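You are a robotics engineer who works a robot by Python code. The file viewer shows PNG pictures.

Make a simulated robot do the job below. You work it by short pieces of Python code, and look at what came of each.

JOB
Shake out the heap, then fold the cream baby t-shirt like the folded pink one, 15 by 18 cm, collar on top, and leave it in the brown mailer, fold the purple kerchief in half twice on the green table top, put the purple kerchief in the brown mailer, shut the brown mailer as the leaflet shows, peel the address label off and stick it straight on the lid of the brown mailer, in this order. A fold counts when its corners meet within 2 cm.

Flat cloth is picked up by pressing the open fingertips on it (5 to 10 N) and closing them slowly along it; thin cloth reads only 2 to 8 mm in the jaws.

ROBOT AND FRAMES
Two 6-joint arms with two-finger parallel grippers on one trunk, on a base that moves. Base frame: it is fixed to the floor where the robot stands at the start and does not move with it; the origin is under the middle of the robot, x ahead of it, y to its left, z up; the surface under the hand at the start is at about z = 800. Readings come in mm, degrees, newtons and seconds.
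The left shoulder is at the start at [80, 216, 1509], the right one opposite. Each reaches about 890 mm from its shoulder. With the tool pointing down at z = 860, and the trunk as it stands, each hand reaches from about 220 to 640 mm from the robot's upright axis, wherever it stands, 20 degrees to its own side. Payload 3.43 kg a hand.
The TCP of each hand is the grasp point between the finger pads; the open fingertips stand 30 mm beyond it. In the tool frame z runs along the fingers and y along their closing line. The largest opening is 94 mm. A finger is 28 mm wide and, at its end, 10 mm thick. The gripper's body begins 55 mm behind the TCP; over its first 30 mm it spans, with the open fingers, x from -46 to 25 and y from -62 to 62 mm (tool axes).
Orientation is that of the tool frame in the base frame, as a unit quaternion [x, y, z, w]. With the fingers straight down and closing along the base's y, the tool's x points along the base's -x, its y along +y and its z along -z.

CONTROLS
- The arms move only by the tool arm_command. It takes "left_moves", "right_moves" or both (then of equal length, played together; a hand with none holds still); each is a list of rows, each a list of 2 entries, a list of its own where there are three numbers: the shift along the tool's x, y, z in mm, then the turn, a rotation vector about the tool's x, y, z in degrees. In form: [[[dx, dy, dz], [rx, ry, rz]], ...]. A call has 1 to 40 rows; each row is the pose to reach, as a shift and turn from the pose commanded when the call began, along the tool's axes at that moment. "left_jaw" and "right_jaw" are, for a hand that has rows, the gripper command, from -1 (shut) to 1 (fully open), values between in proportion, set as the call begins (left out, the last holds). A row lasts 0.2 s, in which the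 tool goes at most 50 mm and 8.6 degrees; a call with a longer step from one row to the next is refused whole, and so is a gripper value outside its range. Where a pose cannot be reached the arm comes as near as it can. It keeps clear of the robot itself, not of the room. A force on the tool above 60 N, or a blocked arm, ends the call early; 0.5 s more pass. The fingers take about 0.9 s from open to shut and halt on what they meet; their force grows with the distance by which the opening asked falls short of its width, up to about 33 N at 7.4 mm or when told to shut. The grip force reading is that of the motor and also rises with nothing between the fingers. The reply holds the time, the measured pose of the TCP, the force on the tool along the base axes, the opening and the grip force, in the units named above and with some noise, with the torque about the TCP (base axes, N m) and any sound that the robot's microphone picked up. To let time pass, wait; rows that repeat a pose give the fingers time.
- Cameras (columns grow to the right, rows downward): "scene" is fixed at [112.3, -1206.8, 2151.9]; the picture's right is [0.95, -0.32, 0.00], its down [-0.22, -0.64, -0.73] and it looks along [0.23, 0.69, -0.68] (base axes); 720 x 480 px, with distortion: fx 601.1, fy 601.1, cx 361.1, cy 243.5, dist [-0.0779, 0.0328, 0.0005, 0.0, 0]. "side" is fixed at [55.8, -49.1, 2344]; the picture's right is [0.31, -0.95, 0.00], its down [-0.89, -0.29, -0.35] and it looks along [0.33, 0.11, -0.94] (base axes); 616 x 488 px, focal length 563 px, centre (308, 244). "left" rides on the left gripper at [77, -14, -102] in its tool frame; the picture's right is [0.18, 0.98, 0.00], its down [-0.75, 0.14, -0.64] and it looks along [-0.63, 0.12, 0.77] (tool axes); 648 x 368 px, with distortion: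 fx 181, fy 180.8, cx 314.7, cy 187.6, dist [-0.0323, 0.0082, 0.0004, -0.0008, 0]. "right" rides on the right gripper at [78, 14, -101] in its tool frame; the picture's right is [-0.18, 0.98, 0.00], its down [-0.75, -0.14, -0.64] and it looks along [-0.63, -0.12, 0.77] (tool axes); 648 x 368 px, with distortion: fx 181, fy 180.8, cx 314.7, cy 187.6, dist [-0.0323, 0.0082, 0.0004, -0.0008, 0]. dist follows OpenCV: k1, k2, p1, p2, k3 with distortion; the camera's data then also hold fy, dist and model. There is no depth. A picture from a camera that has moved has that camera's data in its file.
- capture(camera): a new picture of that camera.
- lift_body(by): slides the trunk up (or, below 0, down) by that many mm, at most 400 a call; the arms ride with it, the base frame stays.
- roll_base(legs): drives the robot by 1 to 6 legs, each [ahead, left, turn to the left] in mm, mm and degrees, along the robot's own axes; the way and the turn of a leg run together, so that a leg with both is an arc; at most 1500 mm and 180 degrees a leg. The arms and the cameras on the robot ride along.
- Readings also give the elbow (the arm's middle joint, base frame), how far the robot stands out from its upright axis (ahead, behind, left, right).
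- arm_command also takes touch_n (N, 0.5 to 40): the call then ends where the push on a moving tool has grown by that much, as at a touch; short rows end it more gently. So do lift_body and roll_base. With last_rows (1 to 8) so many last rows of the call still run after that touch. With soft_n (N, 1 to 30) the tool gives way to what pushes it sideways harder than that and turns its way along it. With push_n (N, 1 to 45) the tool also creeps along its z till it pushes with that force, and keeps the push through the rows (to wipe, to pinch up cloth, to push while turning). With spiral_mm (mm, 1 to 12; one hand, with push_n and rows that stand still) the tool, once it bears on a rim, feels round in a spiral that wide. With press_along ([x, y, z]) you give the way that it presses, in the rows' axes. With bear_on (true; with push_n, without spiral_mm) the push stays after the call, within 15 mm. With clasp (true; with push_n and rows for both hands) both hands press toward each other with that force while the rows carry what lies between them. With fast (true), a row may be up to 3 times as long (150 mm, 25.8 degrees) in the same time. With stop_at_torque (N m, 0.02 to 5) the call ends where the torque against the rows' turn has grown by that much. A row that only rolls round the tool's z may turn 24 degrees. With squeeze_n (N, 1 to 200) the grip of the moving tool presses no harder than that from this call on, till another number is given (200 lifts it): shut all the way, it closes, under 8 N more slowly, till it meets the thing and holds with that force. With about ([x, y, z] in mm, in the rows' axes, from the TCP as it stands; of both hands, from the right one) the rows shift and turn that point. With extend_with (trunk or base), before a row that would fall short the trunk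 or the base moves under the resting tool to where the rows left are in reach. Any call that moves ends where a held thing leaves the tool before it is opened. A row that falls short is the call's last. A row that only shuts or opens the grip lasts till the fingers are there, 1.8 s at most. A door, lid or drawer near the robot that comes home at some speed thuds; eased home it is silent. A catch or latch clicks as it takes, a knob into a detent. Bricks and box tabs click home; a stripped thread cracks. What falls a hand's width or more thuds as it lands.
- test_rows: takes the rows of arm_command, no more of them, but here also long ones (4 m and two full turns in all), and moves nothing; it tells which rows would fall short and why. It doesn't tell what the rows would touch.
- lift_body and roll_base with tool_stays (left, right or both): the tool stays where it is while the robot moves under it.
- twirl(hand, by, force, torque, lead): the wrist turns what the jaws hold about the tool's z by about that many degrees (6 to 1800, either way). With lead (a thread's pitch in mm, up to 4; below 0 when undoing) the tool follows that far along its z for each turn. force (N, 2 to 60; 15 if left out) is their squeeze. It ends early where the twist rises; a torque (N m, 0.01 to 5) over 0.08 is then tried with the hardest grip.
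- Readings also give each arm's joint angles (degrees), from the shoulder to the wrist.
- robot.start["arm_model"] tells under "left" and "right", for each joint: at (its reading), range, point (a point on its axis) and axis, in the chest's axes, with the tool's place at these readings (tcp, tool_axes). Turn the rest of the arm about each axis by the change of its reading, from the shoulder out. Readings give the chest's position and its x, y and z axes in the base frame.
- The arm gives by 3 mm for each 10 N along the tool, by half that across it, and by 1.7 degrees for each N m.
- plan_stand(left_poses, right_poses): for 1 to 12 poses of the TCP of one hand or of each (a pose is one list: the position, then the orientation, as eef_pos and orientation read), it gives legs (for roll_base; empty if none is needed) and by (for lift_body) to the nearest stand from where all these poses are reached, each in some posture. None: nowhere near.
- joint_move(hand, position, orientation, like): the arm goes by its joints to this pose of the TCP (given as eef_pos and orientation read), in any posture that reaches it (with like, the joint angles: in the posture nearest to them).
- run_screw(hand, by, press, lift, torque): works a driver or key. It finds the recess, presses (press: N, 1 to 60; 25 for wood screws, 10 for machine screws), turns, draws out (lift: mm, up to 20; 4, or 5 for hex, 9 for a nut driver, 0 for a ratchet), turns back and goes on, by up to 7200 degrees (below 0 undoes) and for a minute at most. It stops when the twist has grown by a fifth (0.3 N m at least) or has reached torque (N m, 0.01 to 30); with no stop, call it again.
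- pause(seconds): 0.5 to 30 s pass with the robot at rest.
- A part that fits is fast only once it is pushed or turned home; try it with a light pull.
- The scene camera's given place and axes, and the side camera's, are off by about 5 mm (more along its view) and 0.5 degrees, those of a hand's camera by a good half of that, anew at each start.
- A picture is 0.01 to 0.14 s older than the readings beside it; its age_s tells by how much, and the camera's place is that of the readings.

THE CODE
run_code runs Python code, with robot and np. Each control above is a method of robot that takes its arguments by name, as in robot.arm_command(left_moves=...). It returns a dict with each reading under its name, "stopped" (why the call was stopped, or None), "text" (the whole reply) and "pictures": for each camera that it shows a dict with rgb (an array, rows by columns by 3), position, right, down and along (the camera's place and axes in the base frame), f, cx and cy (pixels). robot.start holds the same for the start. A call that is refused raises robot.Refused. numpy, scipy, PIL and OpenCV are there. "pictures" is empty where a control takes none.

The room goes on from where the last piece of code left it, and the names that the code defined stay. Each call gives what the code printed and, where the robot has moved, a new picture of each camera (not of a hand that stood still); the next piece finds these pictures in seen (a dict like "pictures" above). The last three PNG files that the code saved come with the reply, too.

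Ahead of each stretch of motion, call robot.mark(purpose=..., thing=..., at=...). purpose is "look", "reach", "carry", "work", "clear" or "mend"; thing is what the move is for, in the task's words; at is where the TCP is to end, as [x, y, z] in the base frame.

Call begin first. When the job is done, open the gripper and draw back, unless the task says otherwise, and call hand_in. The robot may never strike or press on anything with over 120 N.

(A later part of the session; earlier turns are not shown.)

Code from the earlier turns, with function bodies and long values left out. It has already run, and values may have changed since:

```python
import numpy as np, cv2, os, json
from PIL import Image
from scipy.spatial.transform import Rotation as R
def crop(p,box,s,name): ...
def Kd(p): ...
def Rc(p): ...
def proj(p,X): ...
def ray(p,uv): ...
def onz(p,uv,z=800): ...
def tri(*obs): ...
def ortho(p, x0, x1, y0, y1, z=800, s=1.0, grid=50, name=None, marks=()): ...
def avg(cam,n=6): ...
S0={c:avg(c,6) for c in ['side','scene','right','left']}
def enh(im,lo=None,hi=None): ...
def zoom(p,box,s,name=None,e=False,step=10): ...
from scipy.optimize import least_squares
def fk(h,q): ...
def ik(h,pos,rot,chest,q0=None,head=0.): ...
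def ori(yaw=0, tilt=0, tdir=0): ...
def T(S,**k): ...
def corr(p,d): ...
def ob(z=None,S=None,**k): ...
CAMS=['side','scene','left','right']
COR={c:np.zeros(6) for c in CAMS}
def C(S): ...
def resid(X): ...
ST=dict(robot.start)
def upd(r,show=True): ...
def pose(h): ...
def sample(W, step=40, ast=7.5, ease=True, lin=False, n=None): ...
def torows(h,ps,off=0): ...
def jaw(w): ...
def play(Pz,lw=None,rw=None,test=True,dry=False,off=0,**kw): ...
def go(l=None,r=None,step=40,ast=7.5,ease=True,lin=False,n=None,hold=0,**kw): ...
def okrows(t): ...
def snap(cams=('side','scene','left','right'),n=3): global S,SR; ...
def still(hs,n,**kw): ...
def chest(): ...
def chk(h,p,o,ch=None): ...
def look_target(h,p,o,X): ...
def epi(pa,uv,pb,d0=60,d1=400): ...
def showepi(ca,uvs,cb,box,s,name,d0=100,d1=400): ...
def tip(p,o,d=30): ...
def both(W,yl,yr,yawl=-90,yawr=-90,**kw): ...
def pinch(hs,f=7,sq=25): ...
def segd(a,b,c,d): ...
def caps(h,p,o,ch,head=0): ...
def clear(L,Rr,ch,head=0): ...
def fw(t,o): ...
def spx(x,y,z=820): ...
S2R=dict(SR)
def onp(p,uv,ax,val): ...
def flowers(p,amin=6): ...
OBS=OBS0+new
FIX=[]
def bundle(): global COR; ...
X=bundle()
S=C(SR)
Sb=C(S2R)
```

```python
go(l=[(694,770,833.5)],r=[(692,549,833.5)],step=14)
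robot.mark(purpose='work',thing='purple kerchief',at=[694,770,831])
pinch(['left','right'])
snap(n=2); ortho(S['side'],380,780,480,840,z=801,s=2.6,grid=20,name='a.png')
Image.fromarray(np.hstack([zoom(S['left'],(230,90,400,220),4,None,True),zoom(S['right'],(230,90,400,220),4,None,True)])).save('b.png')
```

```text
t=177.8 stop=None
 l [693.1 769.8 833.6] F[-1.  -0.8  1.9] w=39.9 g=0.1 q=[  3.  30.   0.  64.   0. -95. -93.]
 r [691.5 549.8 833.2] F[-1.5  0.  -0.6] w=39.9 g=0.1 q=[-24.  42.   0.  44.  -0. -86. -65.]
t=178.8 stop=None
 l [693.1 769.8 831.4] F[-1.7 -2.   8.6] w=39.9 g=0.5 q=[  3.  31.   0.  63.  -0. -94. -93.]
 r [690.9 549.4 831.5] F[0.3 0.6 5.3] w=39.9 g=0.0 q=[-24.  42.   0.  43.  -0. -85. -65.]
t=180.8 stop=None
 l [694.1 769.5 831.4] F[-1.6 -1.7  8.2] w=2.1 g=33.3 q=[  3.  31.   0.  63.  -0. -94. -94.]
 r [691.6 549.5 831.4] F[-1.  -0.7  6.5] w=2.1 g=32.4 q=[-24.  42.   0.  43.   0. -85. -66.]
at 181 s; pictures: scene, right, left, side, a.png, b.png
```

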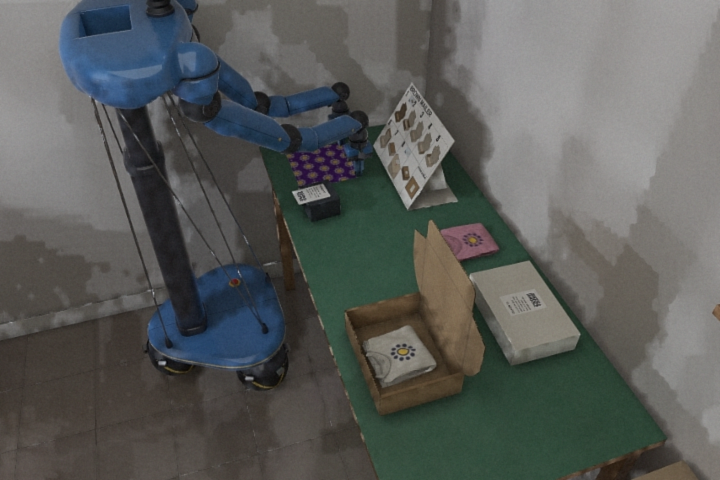

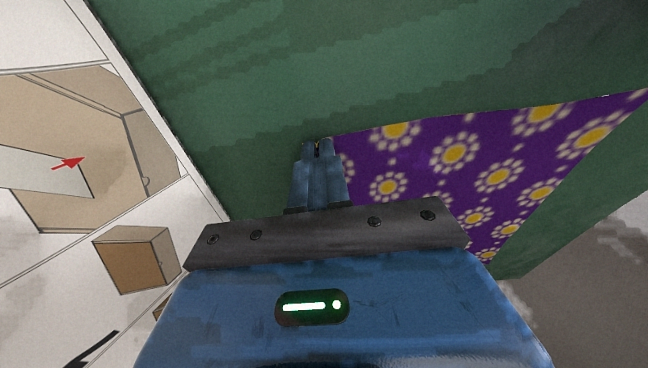

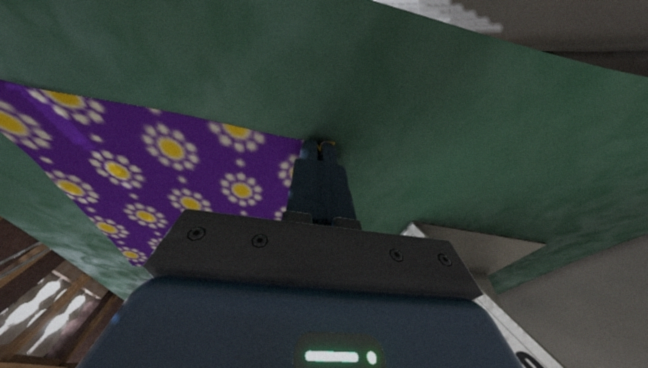

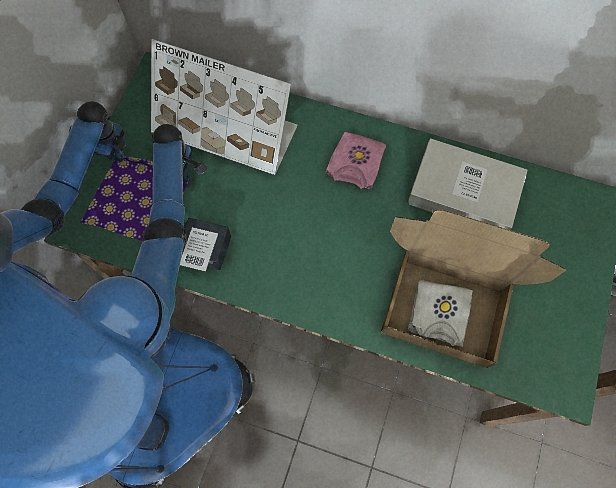

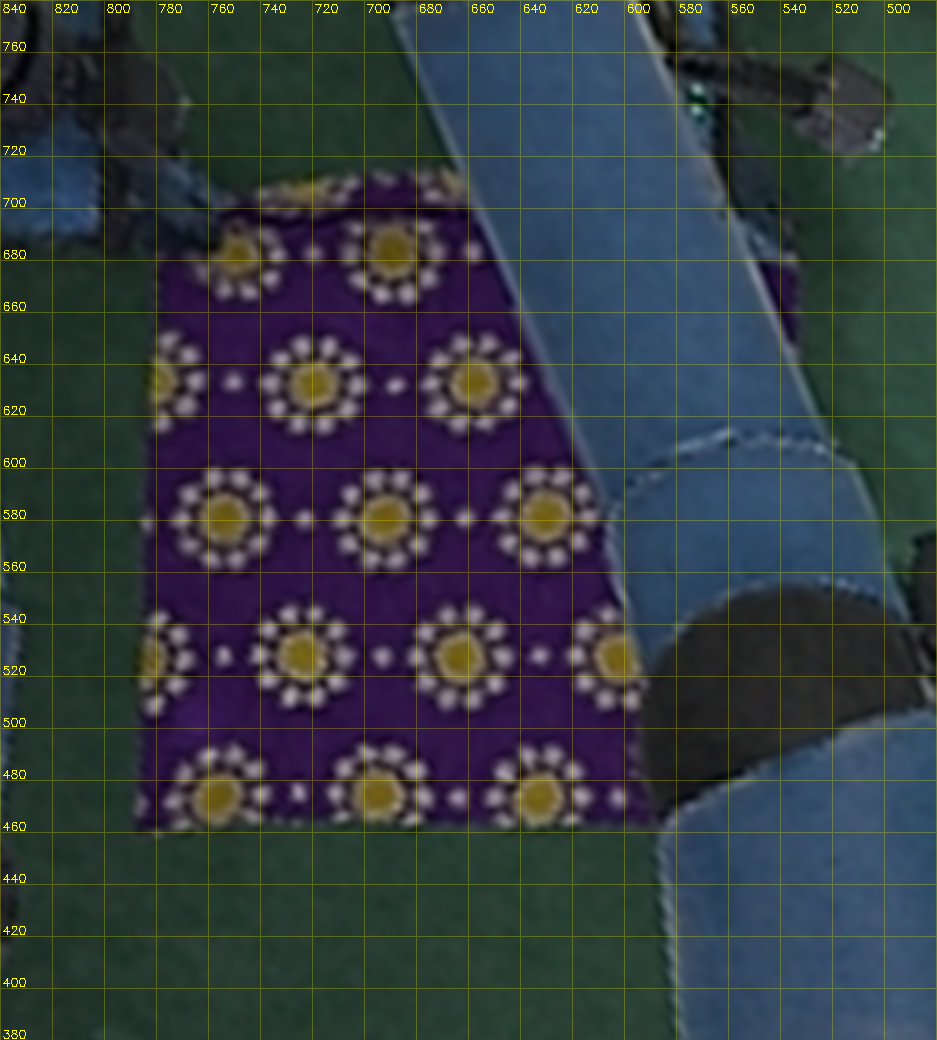

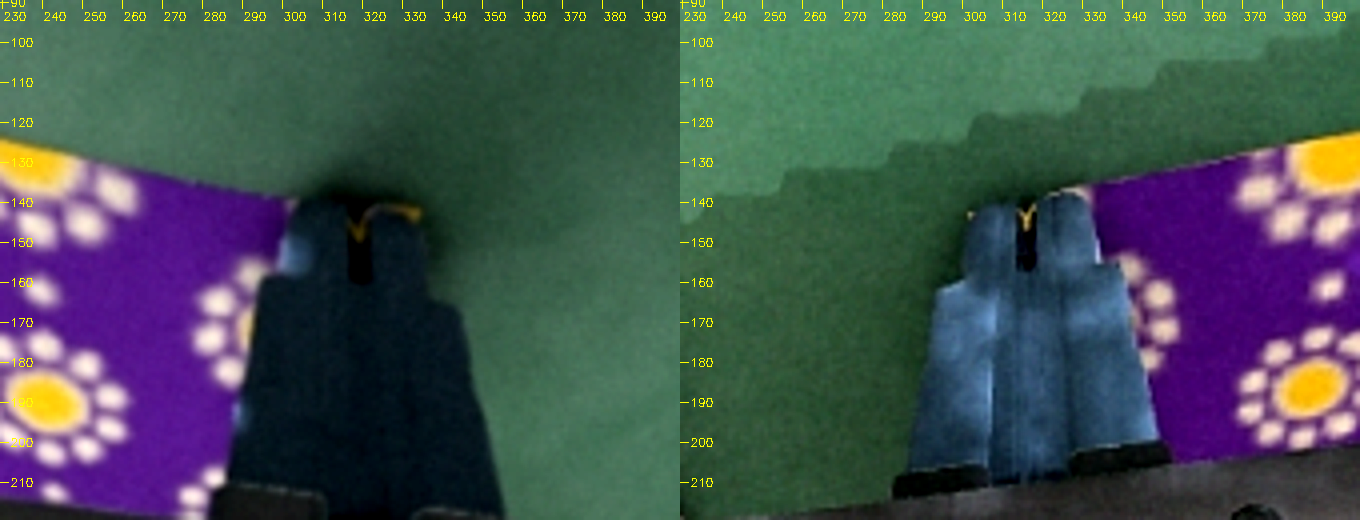

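```python
robot.mark(purpose='work',thing='purple kerchief (first fold)',at=[488,774,840])
A=[(682,836,3,0),(648,872,10,1),(600,884,20,2),(550,866,30,3),(518,834,38,4),(507,816,40,4)]
go(l=[tip((x+1,770+d,z),ori(-90,t,0)) for x,z,t,d in A],r=[tip((x,549.5+d,z),ori(90,t,0)) for x,z,t,d in A],step=24,ast=6)
snap(n=2)
Image.fromarray(np.hstack([ortho(S['left'],420,640,660,830,z=802,s=3.5,grid=20),ortho(S['right'],420,640,490,660,z=802,s=3.5,grid=20)])).save('a.png')
Image.fromarray(np.hstack([zoom(S['left'],(230,90,420,220),3.6,None,True),zoom(S['right'],(210,90,400,220),3.6,None,True)])).save('b.png')
ortho(S['side'],380,700,480,840,z=802,s=2.6,grid=20,name='c.png')
```

```text
t=183.9 stop=None
 l [488.1 773.9 834.9] F[-1.4  0.2  1. ] w=2.1 g=32.7 q=[  10.  -25.    0.  120.    8.  -56. -103.]
 r [487.8 553.3 834.9] F[-2.  -0.2 -0.1] w=2.1 g=33.0 q=[-52.  -6.   0. 105. -32. -74. -36.]
at 184 s; pictures: scene, right, left, side, a.png, b.png, c.png
```

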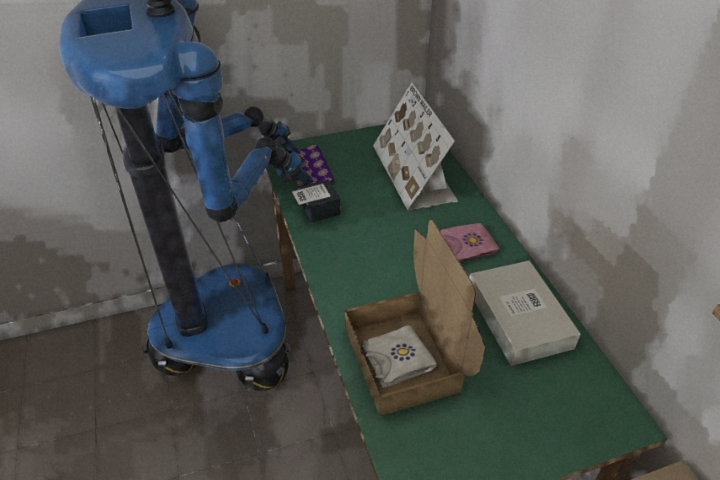

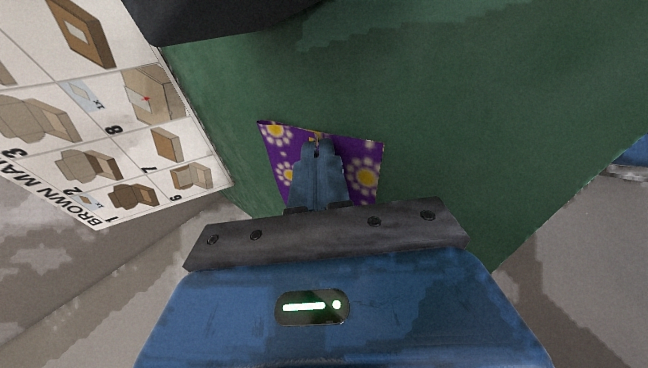

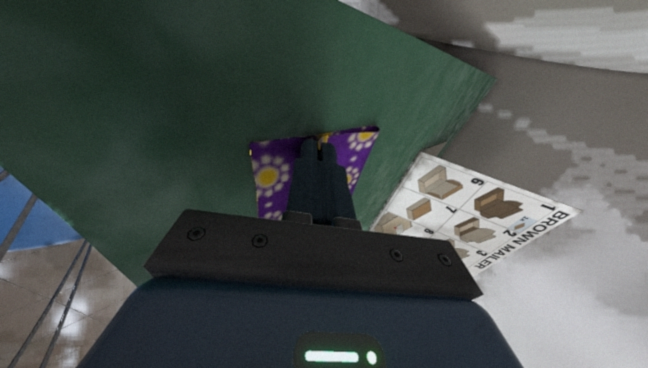

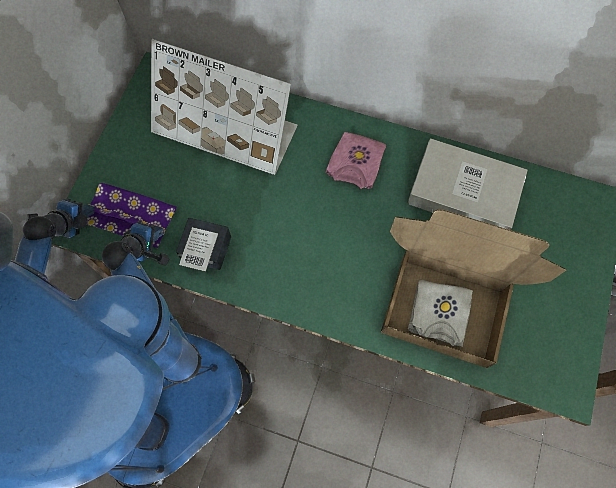

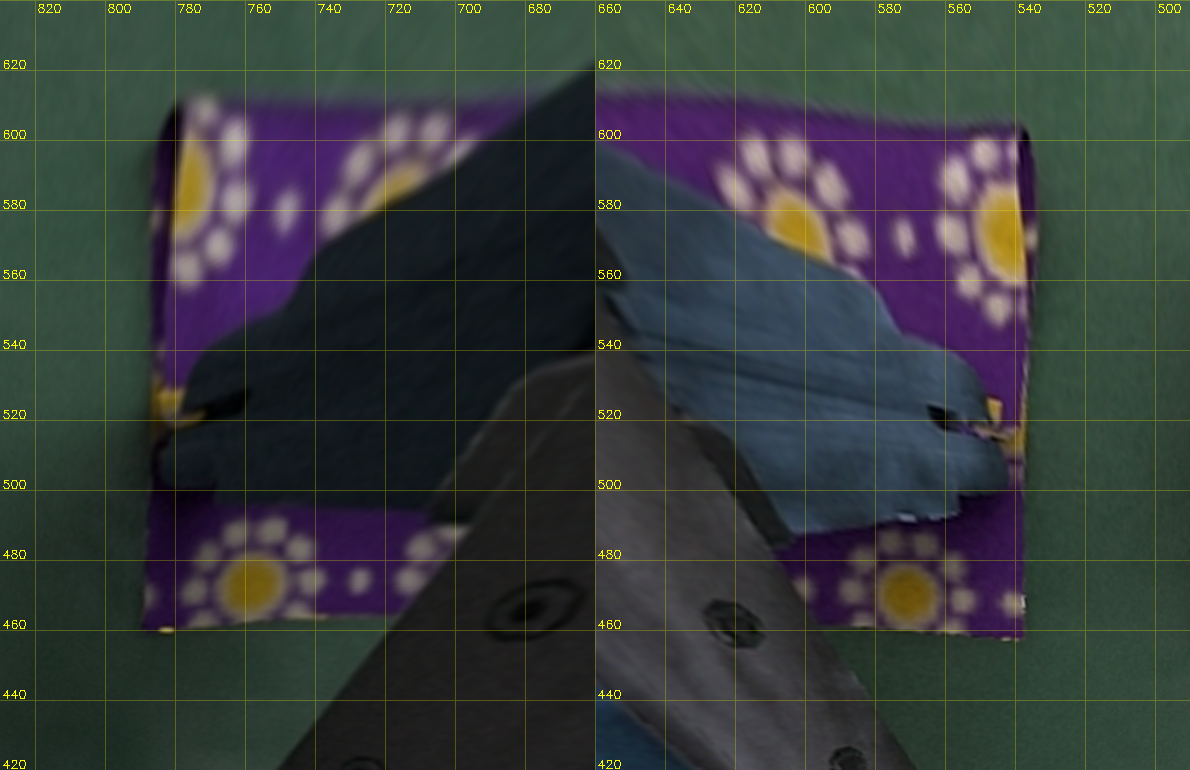

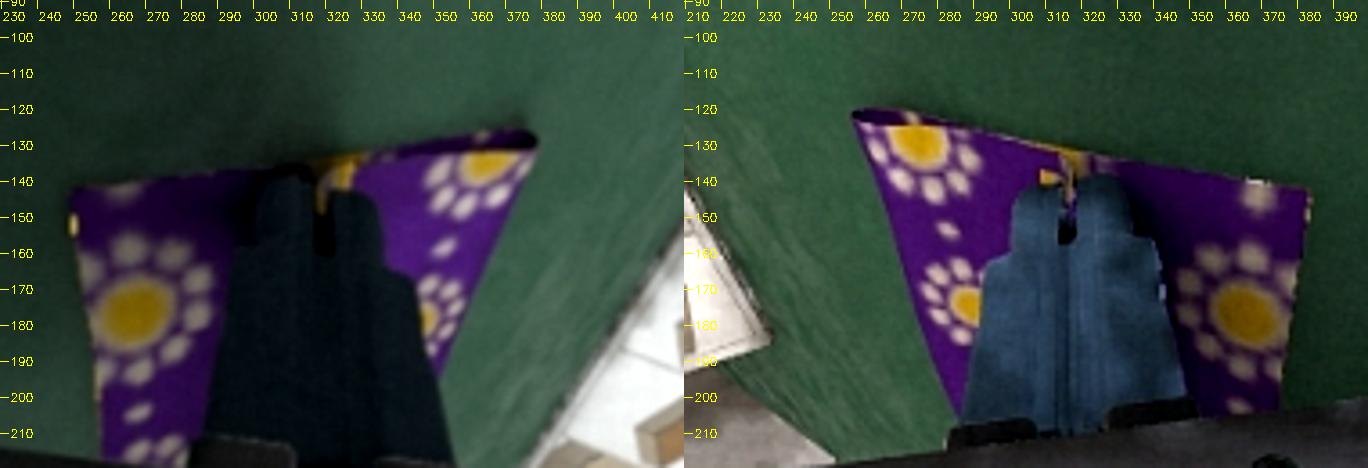

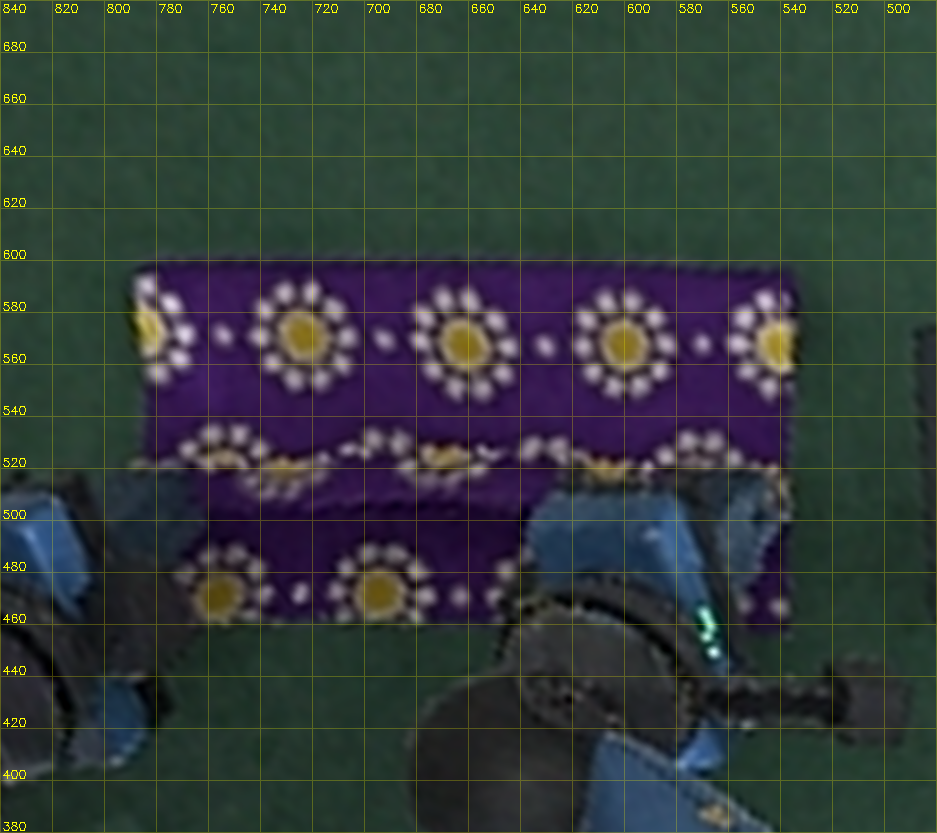

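```python
import inspect
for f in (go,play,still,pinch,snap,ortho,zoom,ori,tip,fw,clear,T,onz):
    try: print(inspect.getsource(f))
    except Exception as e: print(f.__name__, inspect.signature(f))
print(pose('left'),pose('right'))
S=snap(['side','scene','left','right'],3)
print(type(S), S.keys() if hasattr(S,'keys') else S)
```

```text
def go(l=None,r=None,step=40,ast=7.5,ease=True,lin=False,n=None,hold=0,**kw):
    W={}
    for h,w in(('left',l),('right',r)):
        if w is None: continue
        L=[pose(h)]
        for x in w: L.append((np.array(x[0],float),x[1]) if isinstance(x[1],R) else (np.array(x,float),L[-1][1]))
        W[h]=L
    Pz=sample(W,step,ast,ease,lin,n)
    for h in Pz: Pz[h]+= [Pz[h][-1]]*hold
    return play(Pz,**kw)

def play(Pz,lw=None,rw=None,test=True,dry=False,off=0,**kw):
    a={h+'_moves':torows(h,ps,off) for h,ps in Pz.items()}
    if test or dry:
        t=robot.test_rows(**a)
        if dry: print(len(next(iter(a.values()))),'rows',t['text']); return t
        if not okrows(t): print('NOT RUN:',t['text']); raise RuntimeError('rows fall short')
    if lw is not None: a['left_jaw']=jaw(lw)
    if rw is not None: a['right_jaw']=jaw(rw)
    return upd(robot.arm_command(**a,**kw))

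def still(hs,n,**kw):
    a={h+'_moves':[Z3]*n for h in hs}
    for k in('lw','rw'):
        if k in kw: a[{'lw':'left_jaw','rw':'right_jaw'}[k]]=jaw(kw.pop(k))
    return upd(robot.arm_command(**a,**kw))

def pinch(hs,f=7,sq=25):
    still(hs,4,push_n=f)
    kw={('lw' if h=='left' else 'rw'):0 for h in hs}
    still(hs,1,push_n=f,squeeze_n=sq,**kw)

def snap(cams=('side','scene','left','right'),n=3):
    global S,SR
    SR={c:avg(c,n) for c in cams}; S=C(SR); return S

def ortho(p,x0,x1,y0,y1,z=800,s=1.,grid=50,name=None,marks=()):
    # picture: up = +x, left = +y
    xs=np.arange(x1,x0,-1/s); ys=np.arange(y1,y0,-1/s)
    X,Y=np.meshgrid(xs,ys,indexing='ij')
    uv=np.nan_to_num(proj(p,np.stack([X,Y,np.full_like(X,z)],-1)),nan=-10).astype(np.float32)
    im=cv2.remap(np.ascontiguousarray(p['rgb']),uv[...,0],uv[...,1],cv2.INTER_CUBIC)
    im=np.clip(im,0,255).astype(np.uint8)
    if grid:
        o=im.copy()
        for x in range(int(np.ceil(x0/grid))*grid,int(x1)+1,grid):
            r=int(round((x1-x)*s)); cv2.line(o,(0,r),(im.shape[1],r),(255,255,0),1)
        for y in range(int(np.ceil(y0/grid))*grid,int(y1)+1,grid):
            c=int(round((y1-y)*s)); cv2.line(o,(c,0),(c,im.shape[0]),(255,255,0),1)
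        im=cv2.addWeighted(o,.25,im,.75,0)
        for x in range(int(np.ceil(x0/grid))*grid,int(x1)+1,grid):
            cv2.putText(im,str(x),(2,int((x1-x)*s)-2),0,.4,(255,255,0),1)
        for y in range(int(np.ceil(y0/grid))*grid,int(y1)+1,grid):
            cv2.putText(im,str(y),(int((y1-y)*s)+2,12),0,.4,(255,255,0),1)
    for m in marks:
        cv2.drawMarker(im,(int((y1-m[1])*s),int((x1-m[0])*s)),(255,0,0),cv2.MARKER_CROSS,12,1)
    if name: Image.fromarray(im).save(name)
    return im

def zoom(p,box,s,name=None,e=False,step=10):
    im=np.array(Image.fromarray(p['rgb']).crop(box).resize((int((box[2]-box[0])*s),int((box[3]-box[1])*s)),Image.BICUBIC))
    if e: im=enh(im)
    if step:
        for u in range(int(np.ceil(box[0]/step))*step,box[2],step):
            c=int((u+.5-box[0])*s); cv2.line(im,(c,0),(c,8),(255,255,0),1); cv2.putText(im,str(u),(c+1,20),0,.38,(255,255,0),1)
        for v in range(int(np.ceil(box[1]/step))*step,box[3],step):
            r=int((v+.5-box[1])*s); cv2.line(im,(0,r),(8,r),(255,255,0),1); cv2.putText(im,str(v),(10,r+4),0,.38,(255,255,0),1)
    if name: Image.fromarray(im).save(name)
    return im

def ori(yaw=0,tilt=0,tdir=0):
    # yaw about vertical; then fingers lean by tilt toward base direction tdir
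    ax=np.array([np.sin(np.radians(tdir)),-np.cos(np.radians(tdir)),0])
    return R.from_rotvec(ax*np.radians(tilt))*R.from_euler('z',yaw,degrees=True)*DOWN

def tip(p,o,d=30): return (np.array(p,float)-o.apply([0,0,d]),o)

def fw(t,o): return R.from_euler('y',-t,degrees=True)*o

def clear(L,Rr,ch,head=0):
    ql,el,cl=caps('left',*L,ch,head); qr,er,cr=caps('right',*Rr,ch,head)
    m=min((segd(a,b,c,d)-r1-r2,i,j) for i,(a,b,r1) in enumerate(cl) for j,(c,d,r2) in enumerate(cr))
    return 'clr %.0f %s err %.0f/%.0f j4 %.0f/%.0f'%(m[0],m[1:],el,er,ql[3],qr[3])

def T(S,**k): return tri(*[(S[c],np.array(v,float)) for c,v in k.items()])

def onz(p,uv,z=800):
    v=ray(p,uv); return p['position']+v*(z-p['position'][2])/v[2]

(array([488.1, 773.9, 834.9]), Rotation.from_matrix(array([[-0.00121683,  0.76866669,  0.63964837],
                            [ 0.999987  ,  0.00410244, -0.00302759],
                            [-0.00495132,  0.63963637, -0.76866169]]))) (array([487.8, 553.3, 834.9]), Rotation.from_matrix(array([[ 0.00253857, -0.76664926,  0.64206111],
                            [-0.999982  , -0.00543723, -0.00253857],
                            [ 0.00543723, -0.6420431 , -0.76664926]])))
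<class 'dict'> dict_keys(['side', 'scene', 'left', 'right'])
at 184 s; pictures: none, as the robot has not moved
```

```python
ortho(S['side'],380,760,480,860,z=803,s=2.2,name='a.png')
Image.fromarray(np.vstack([S['left']['rgb'],S['right']['rgb']])).resize((1296,1472),Image.BICUBIC).save('b.png')
uv=proj(S['scene'],np.array([530,660,810.]));print(uv)
zoom(S['scene'],(int(uv[0])-70,int(uv[1])-60,int(uv[0])+70,int(uv[1])+40),7,'c.png',True);
```

```text
[308.54546822 163.93487414]
at 184 s; pictures: a.png, b.png, c.png
```

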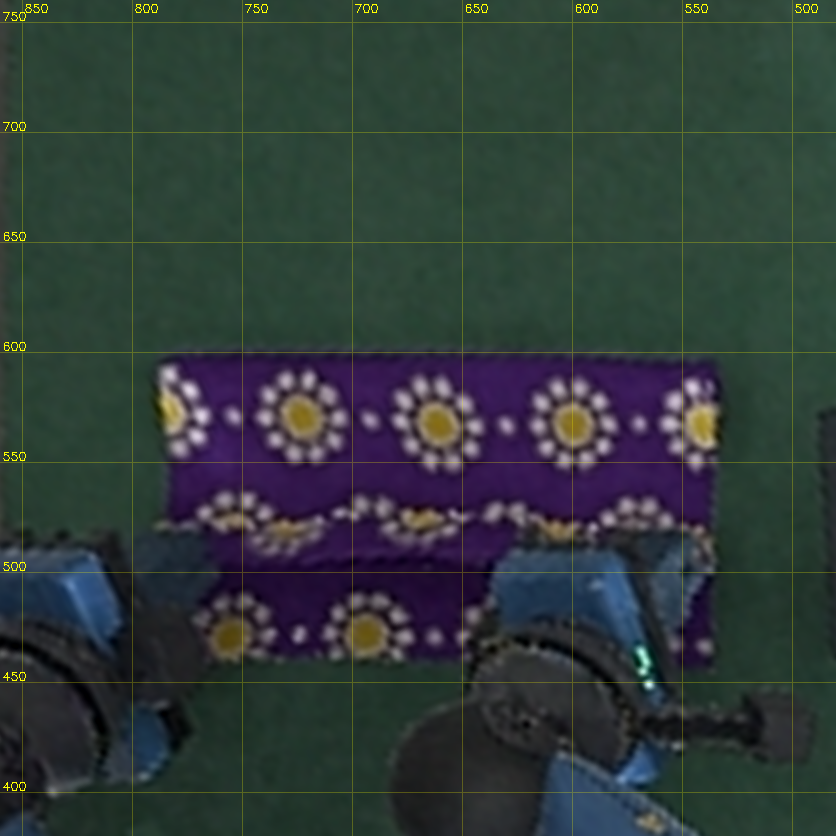

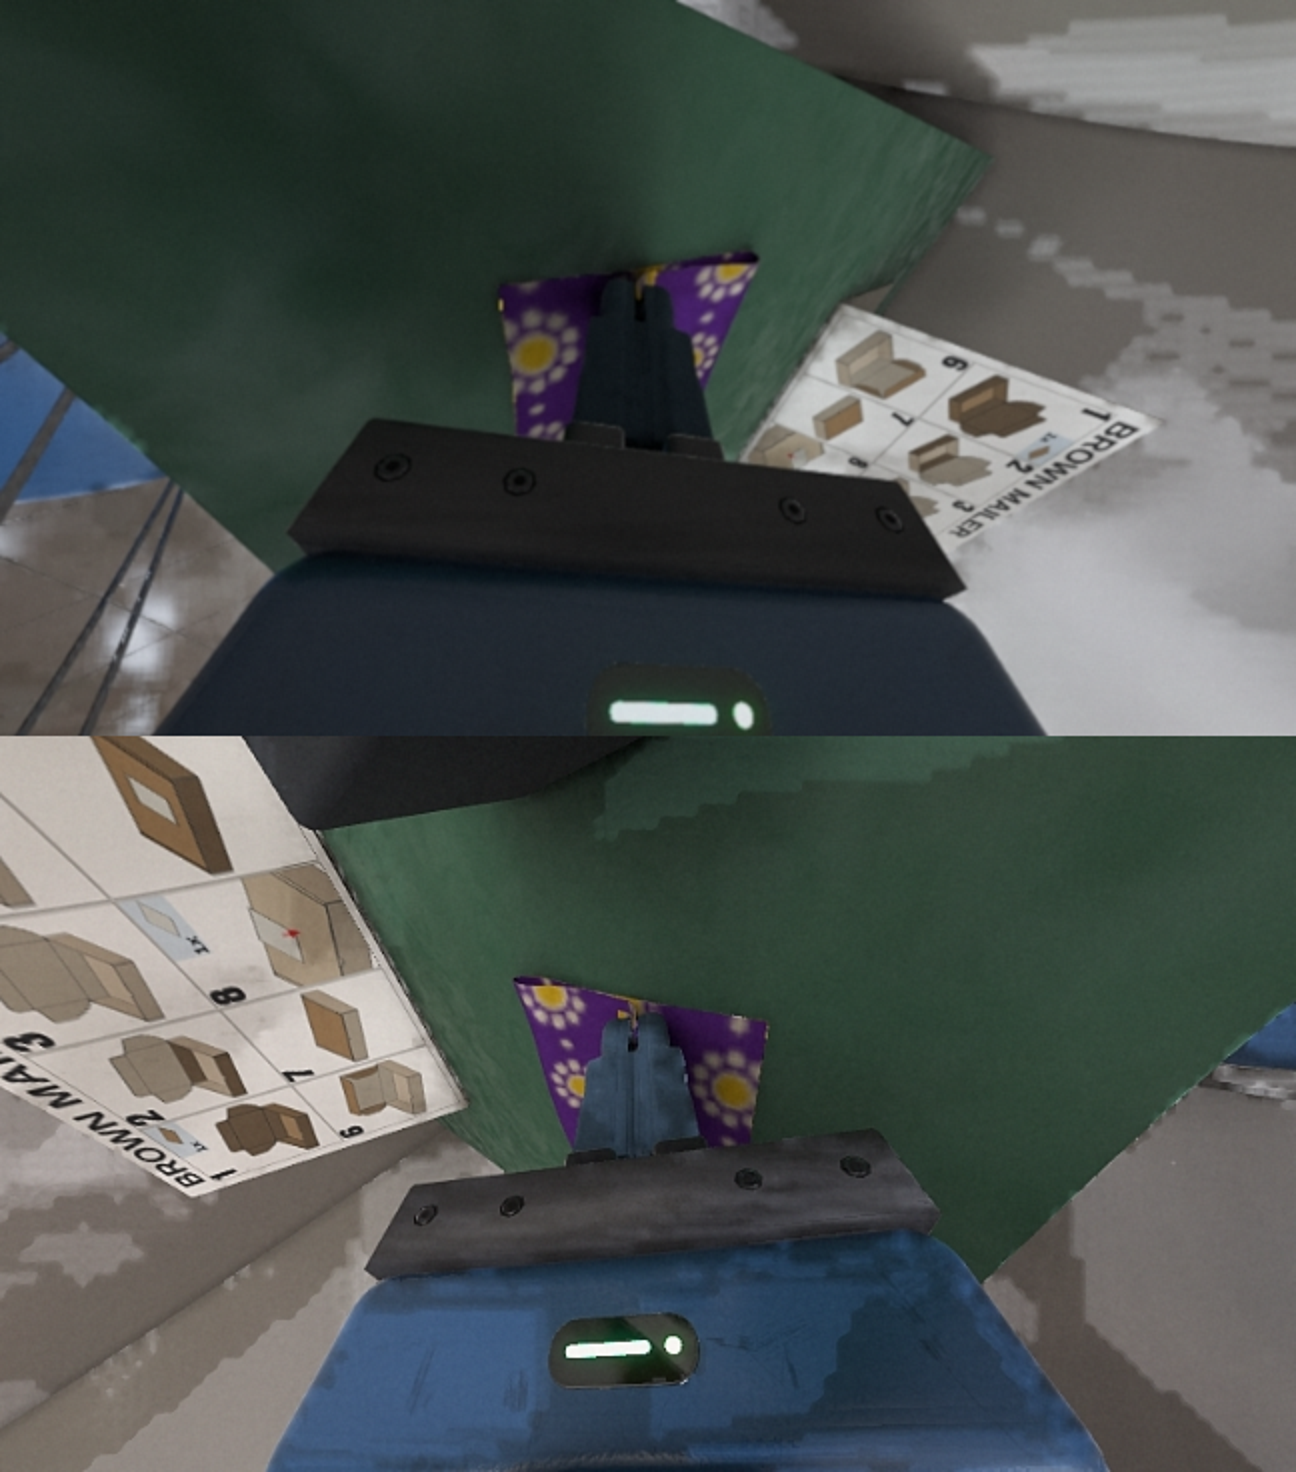

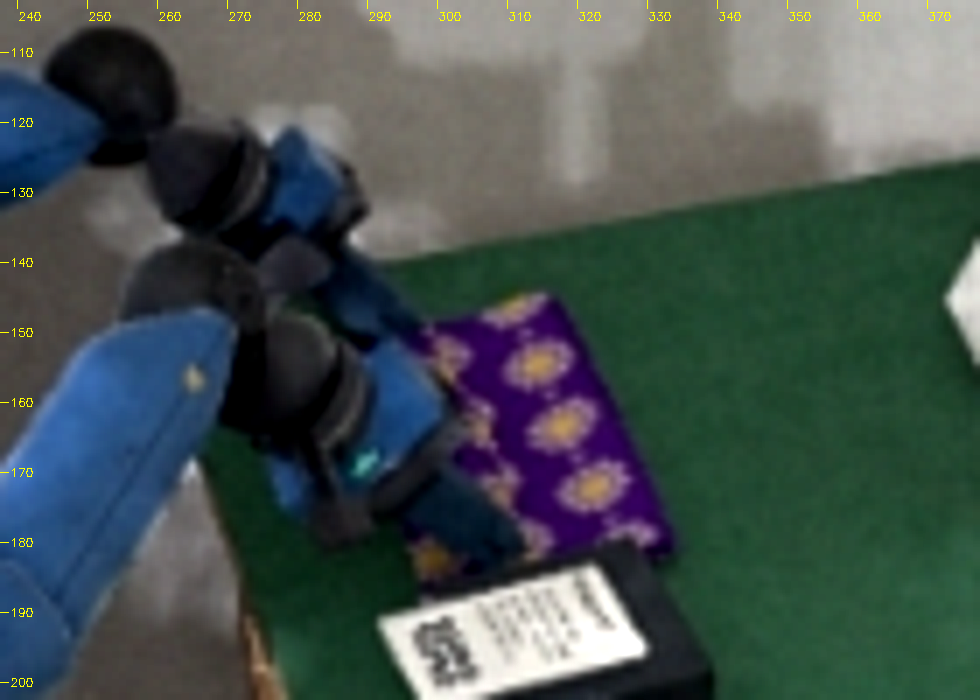

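```python
print(ST.keys())
for t in (0,-3,5):
    a=ori(-90,t,0); b=ori(90,t,0)
    print(t)
    go(l=[tip((506,774,808),a),tip((425,774,807),a),tip((420,774,860),fw(10,a))],r=[tip((505,553.5,808),b),tip((425,553.5,807),b),tip((420,553.5,860),fw(10,b))],dry=True)
print(chest())
```

```text
dict_keys(['stopped', 'text', 'time', 'left_eef_pos', 'left_orientation', 'left_force', 'left_torque', 'left_gripper_width', 'left_grip_force', 'left_joint angles', 'left_elbow', 'right_eef_pos', 'right_orientation', 'right_force', 'right_torque', 'right_gripper_width', 'right_grip_force', 'right_joint angles', 'right_elbow', 'trunk travel left (down, up)', 'robot x, y, heading', 'stands out', 'chest position', 'chest axes', 'pictures', 'arm_model', "right joints allow a turn about the tool's z of", 'left_mean force', 'right_mean force', "left joints allow a turn about the tool's z of", 'right hand out of reach, approached as far as the arm can'])
0
10 rows every row is in reach
-3
11 rows every row is in reach
5
10 rows every row is in reach
[  81.   520.7 1344.1]
at 184 s; pictures: scene, side
```

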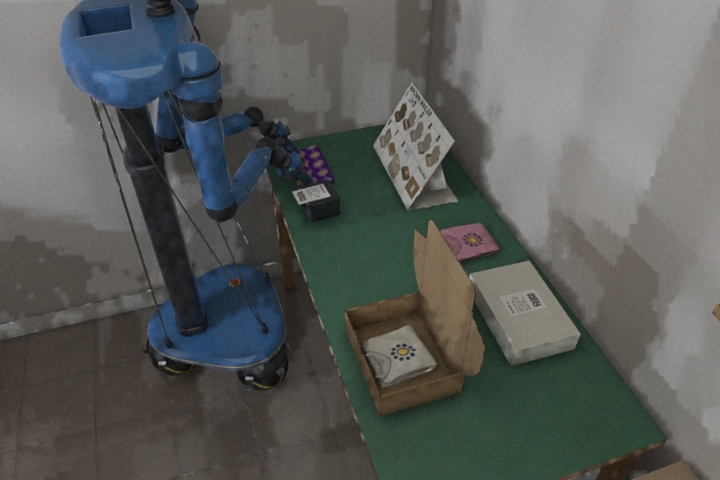

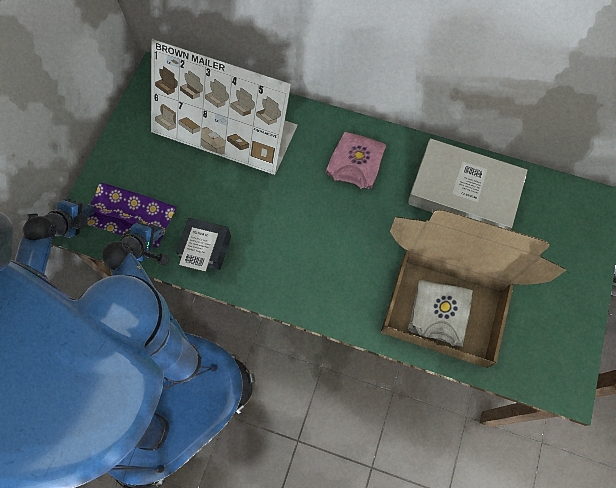

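```python
a=ori(-90,-2,0); b=ori(90,-2,0)
robot.mark(purpose='work',thing='purple kerchief',at=[506,664,838])
go(l=[tip((506,774,808),a)],r=[tip((505,553.5,808),b)],n=7)
S=snap(['left','right','side'],2)
im1=np.hstack([zoom(S['left'],(230,100,410,230),3.5,step=0),zoom(S['right'],(230,100,410,230),3.5,step=0)])
robot.mark(purpose='work',thing='purple kerchief',at=[430,664,837])
xs=[505,503,498,490,480,470,460,450,440,432,428]
Pz={'left':[tip((x,774,806.8),a) for x in xs],'right':[tip((x-1,553.5,806.8),b) for x in xs]}
play(Pz,lw=24,rw=24)
S=snap(['left','right','side'],2)
im2=np.hstack([zoom(S['left'],(230,100,410,230),3.5,step=0),zoom(S['right'],(230,100,410,230),3.5,step=0)])
Image.fromarray(np.vstack([im1,im2])).save('a.png')
ortho(S['side'],380,760,480,860,z=803,s=2.2,name='b.png');
```

```text
t=185.7 stop=None
 l [506.6 773.7 838.2] F[ 0.3 -2.5 -0.7] w=1.8 g=32.8 q=[   6.    1.    0.  107.   -0. -109.  -96.]
 r [506.3 554.  838. ] F[-2.1 -1.6 -0.8] w=1.8 g=32.2 q=[ -35.   12.    0.   92.    1. -106.  -54.]
t=188.3 stop=None
 l [429.  774.1 836.7] F[-0.9 -0.4  0.1] w=23.8 g=0.1 q=[   7.  -11.    0.  119.   -0. -110.  -98.]
 r [428.1 553.1 837.2] F[-0.9  0.5  0.3] w=23.8 g=0.0 q=[ -42.    3.    0.  104.    2. -109.  -47.]
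at 188 s; pictures: scene, right, left, side, a.png, b.png
```

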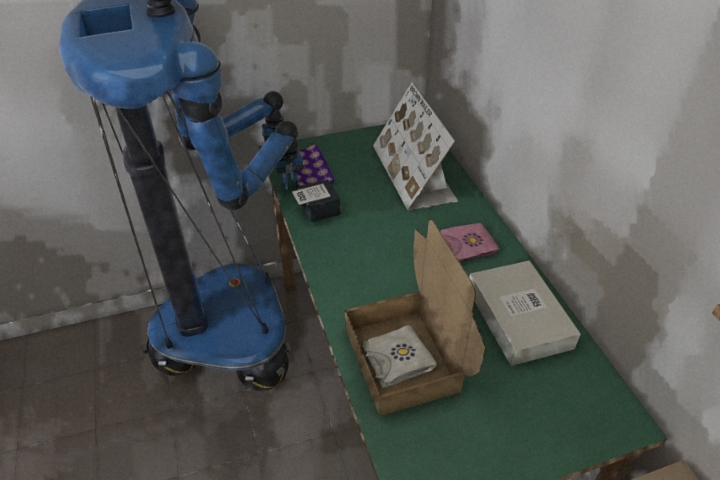

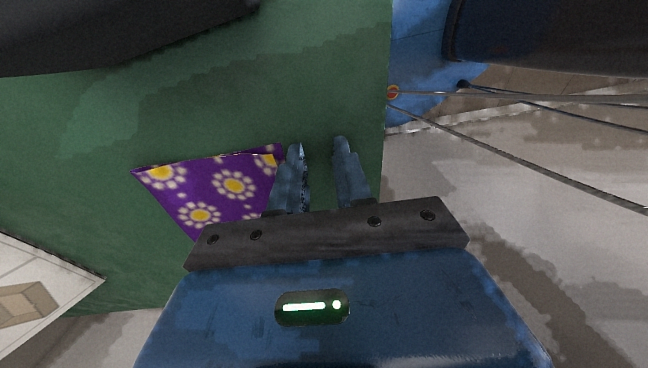

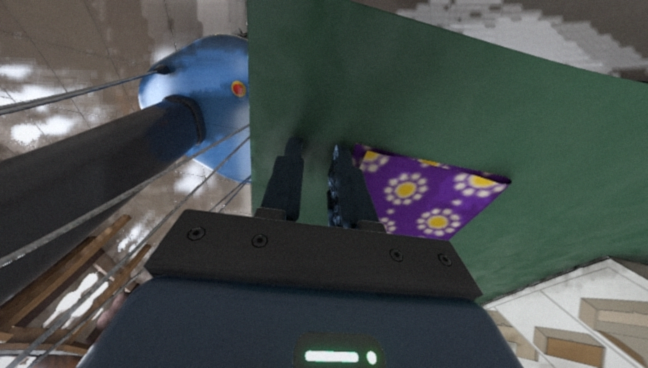

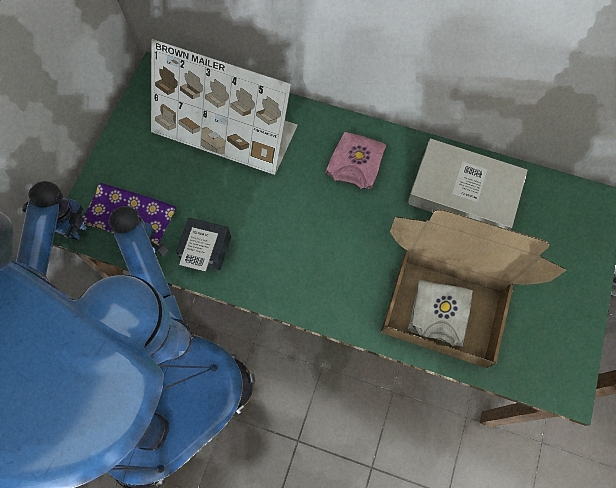

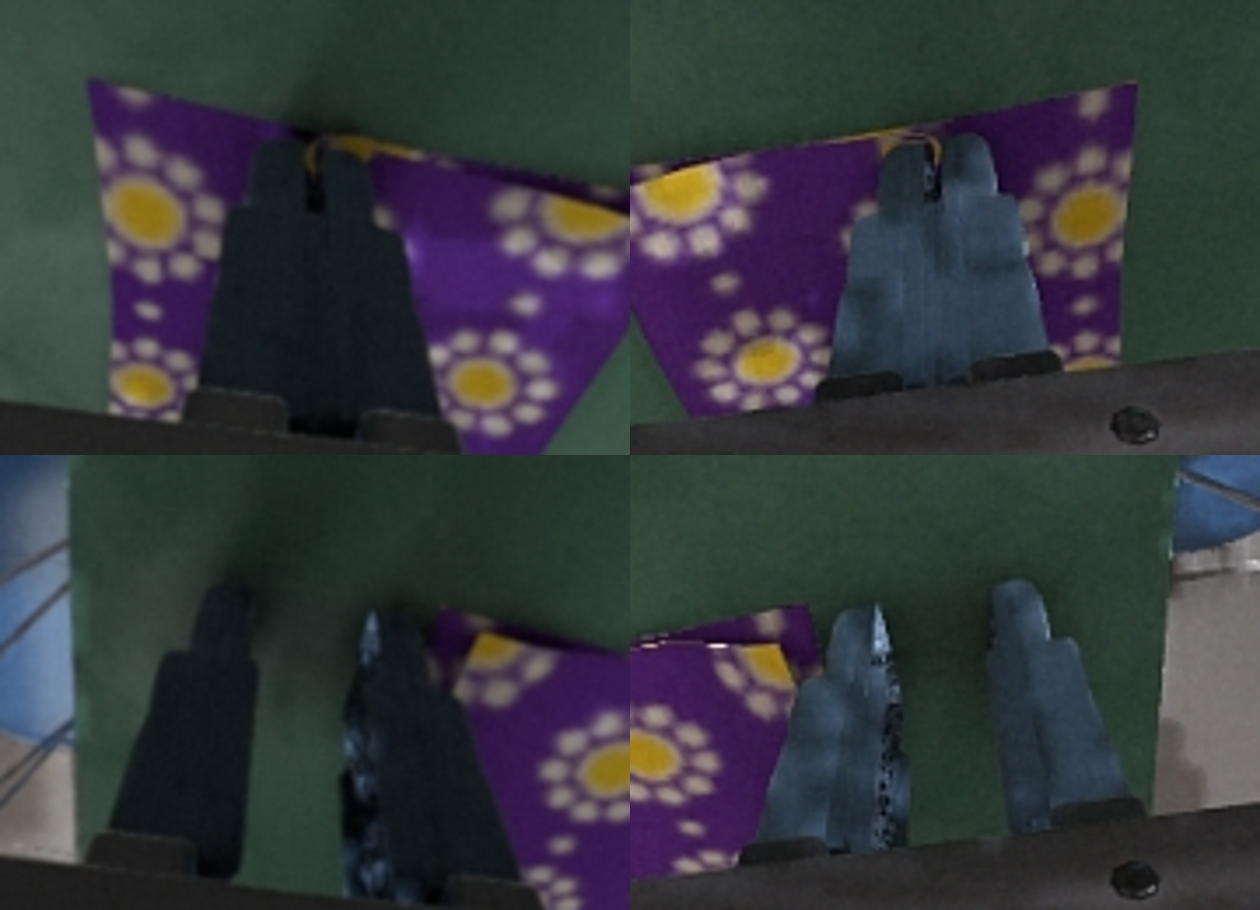

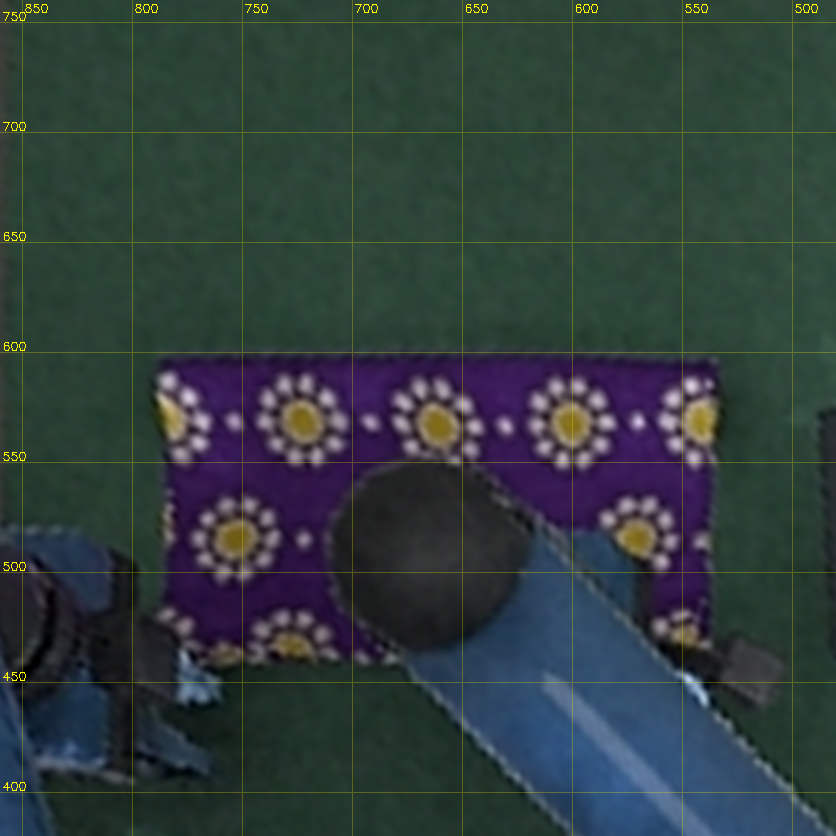

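```python
S=snap(['left','right','side'],3)
a=ortho(S['left'],430,630,700,820,z=802,s=5,grid=20)
b=ortho(S['right'],430,630,500,620,z=802,s=5,grid=20)
Image.fromarray(np.hstack([a,b])).save('a.png')
print(ST['trunk travel left (down, up)'],ST['robot x, y, heading'],ST['stands out'])
```

```text
[-676.0, 164.0] [78.5, 523.9, 0.6] [410.0, 360.0, 360.0, 320.0]
at 188 s; pictures: a.png
```

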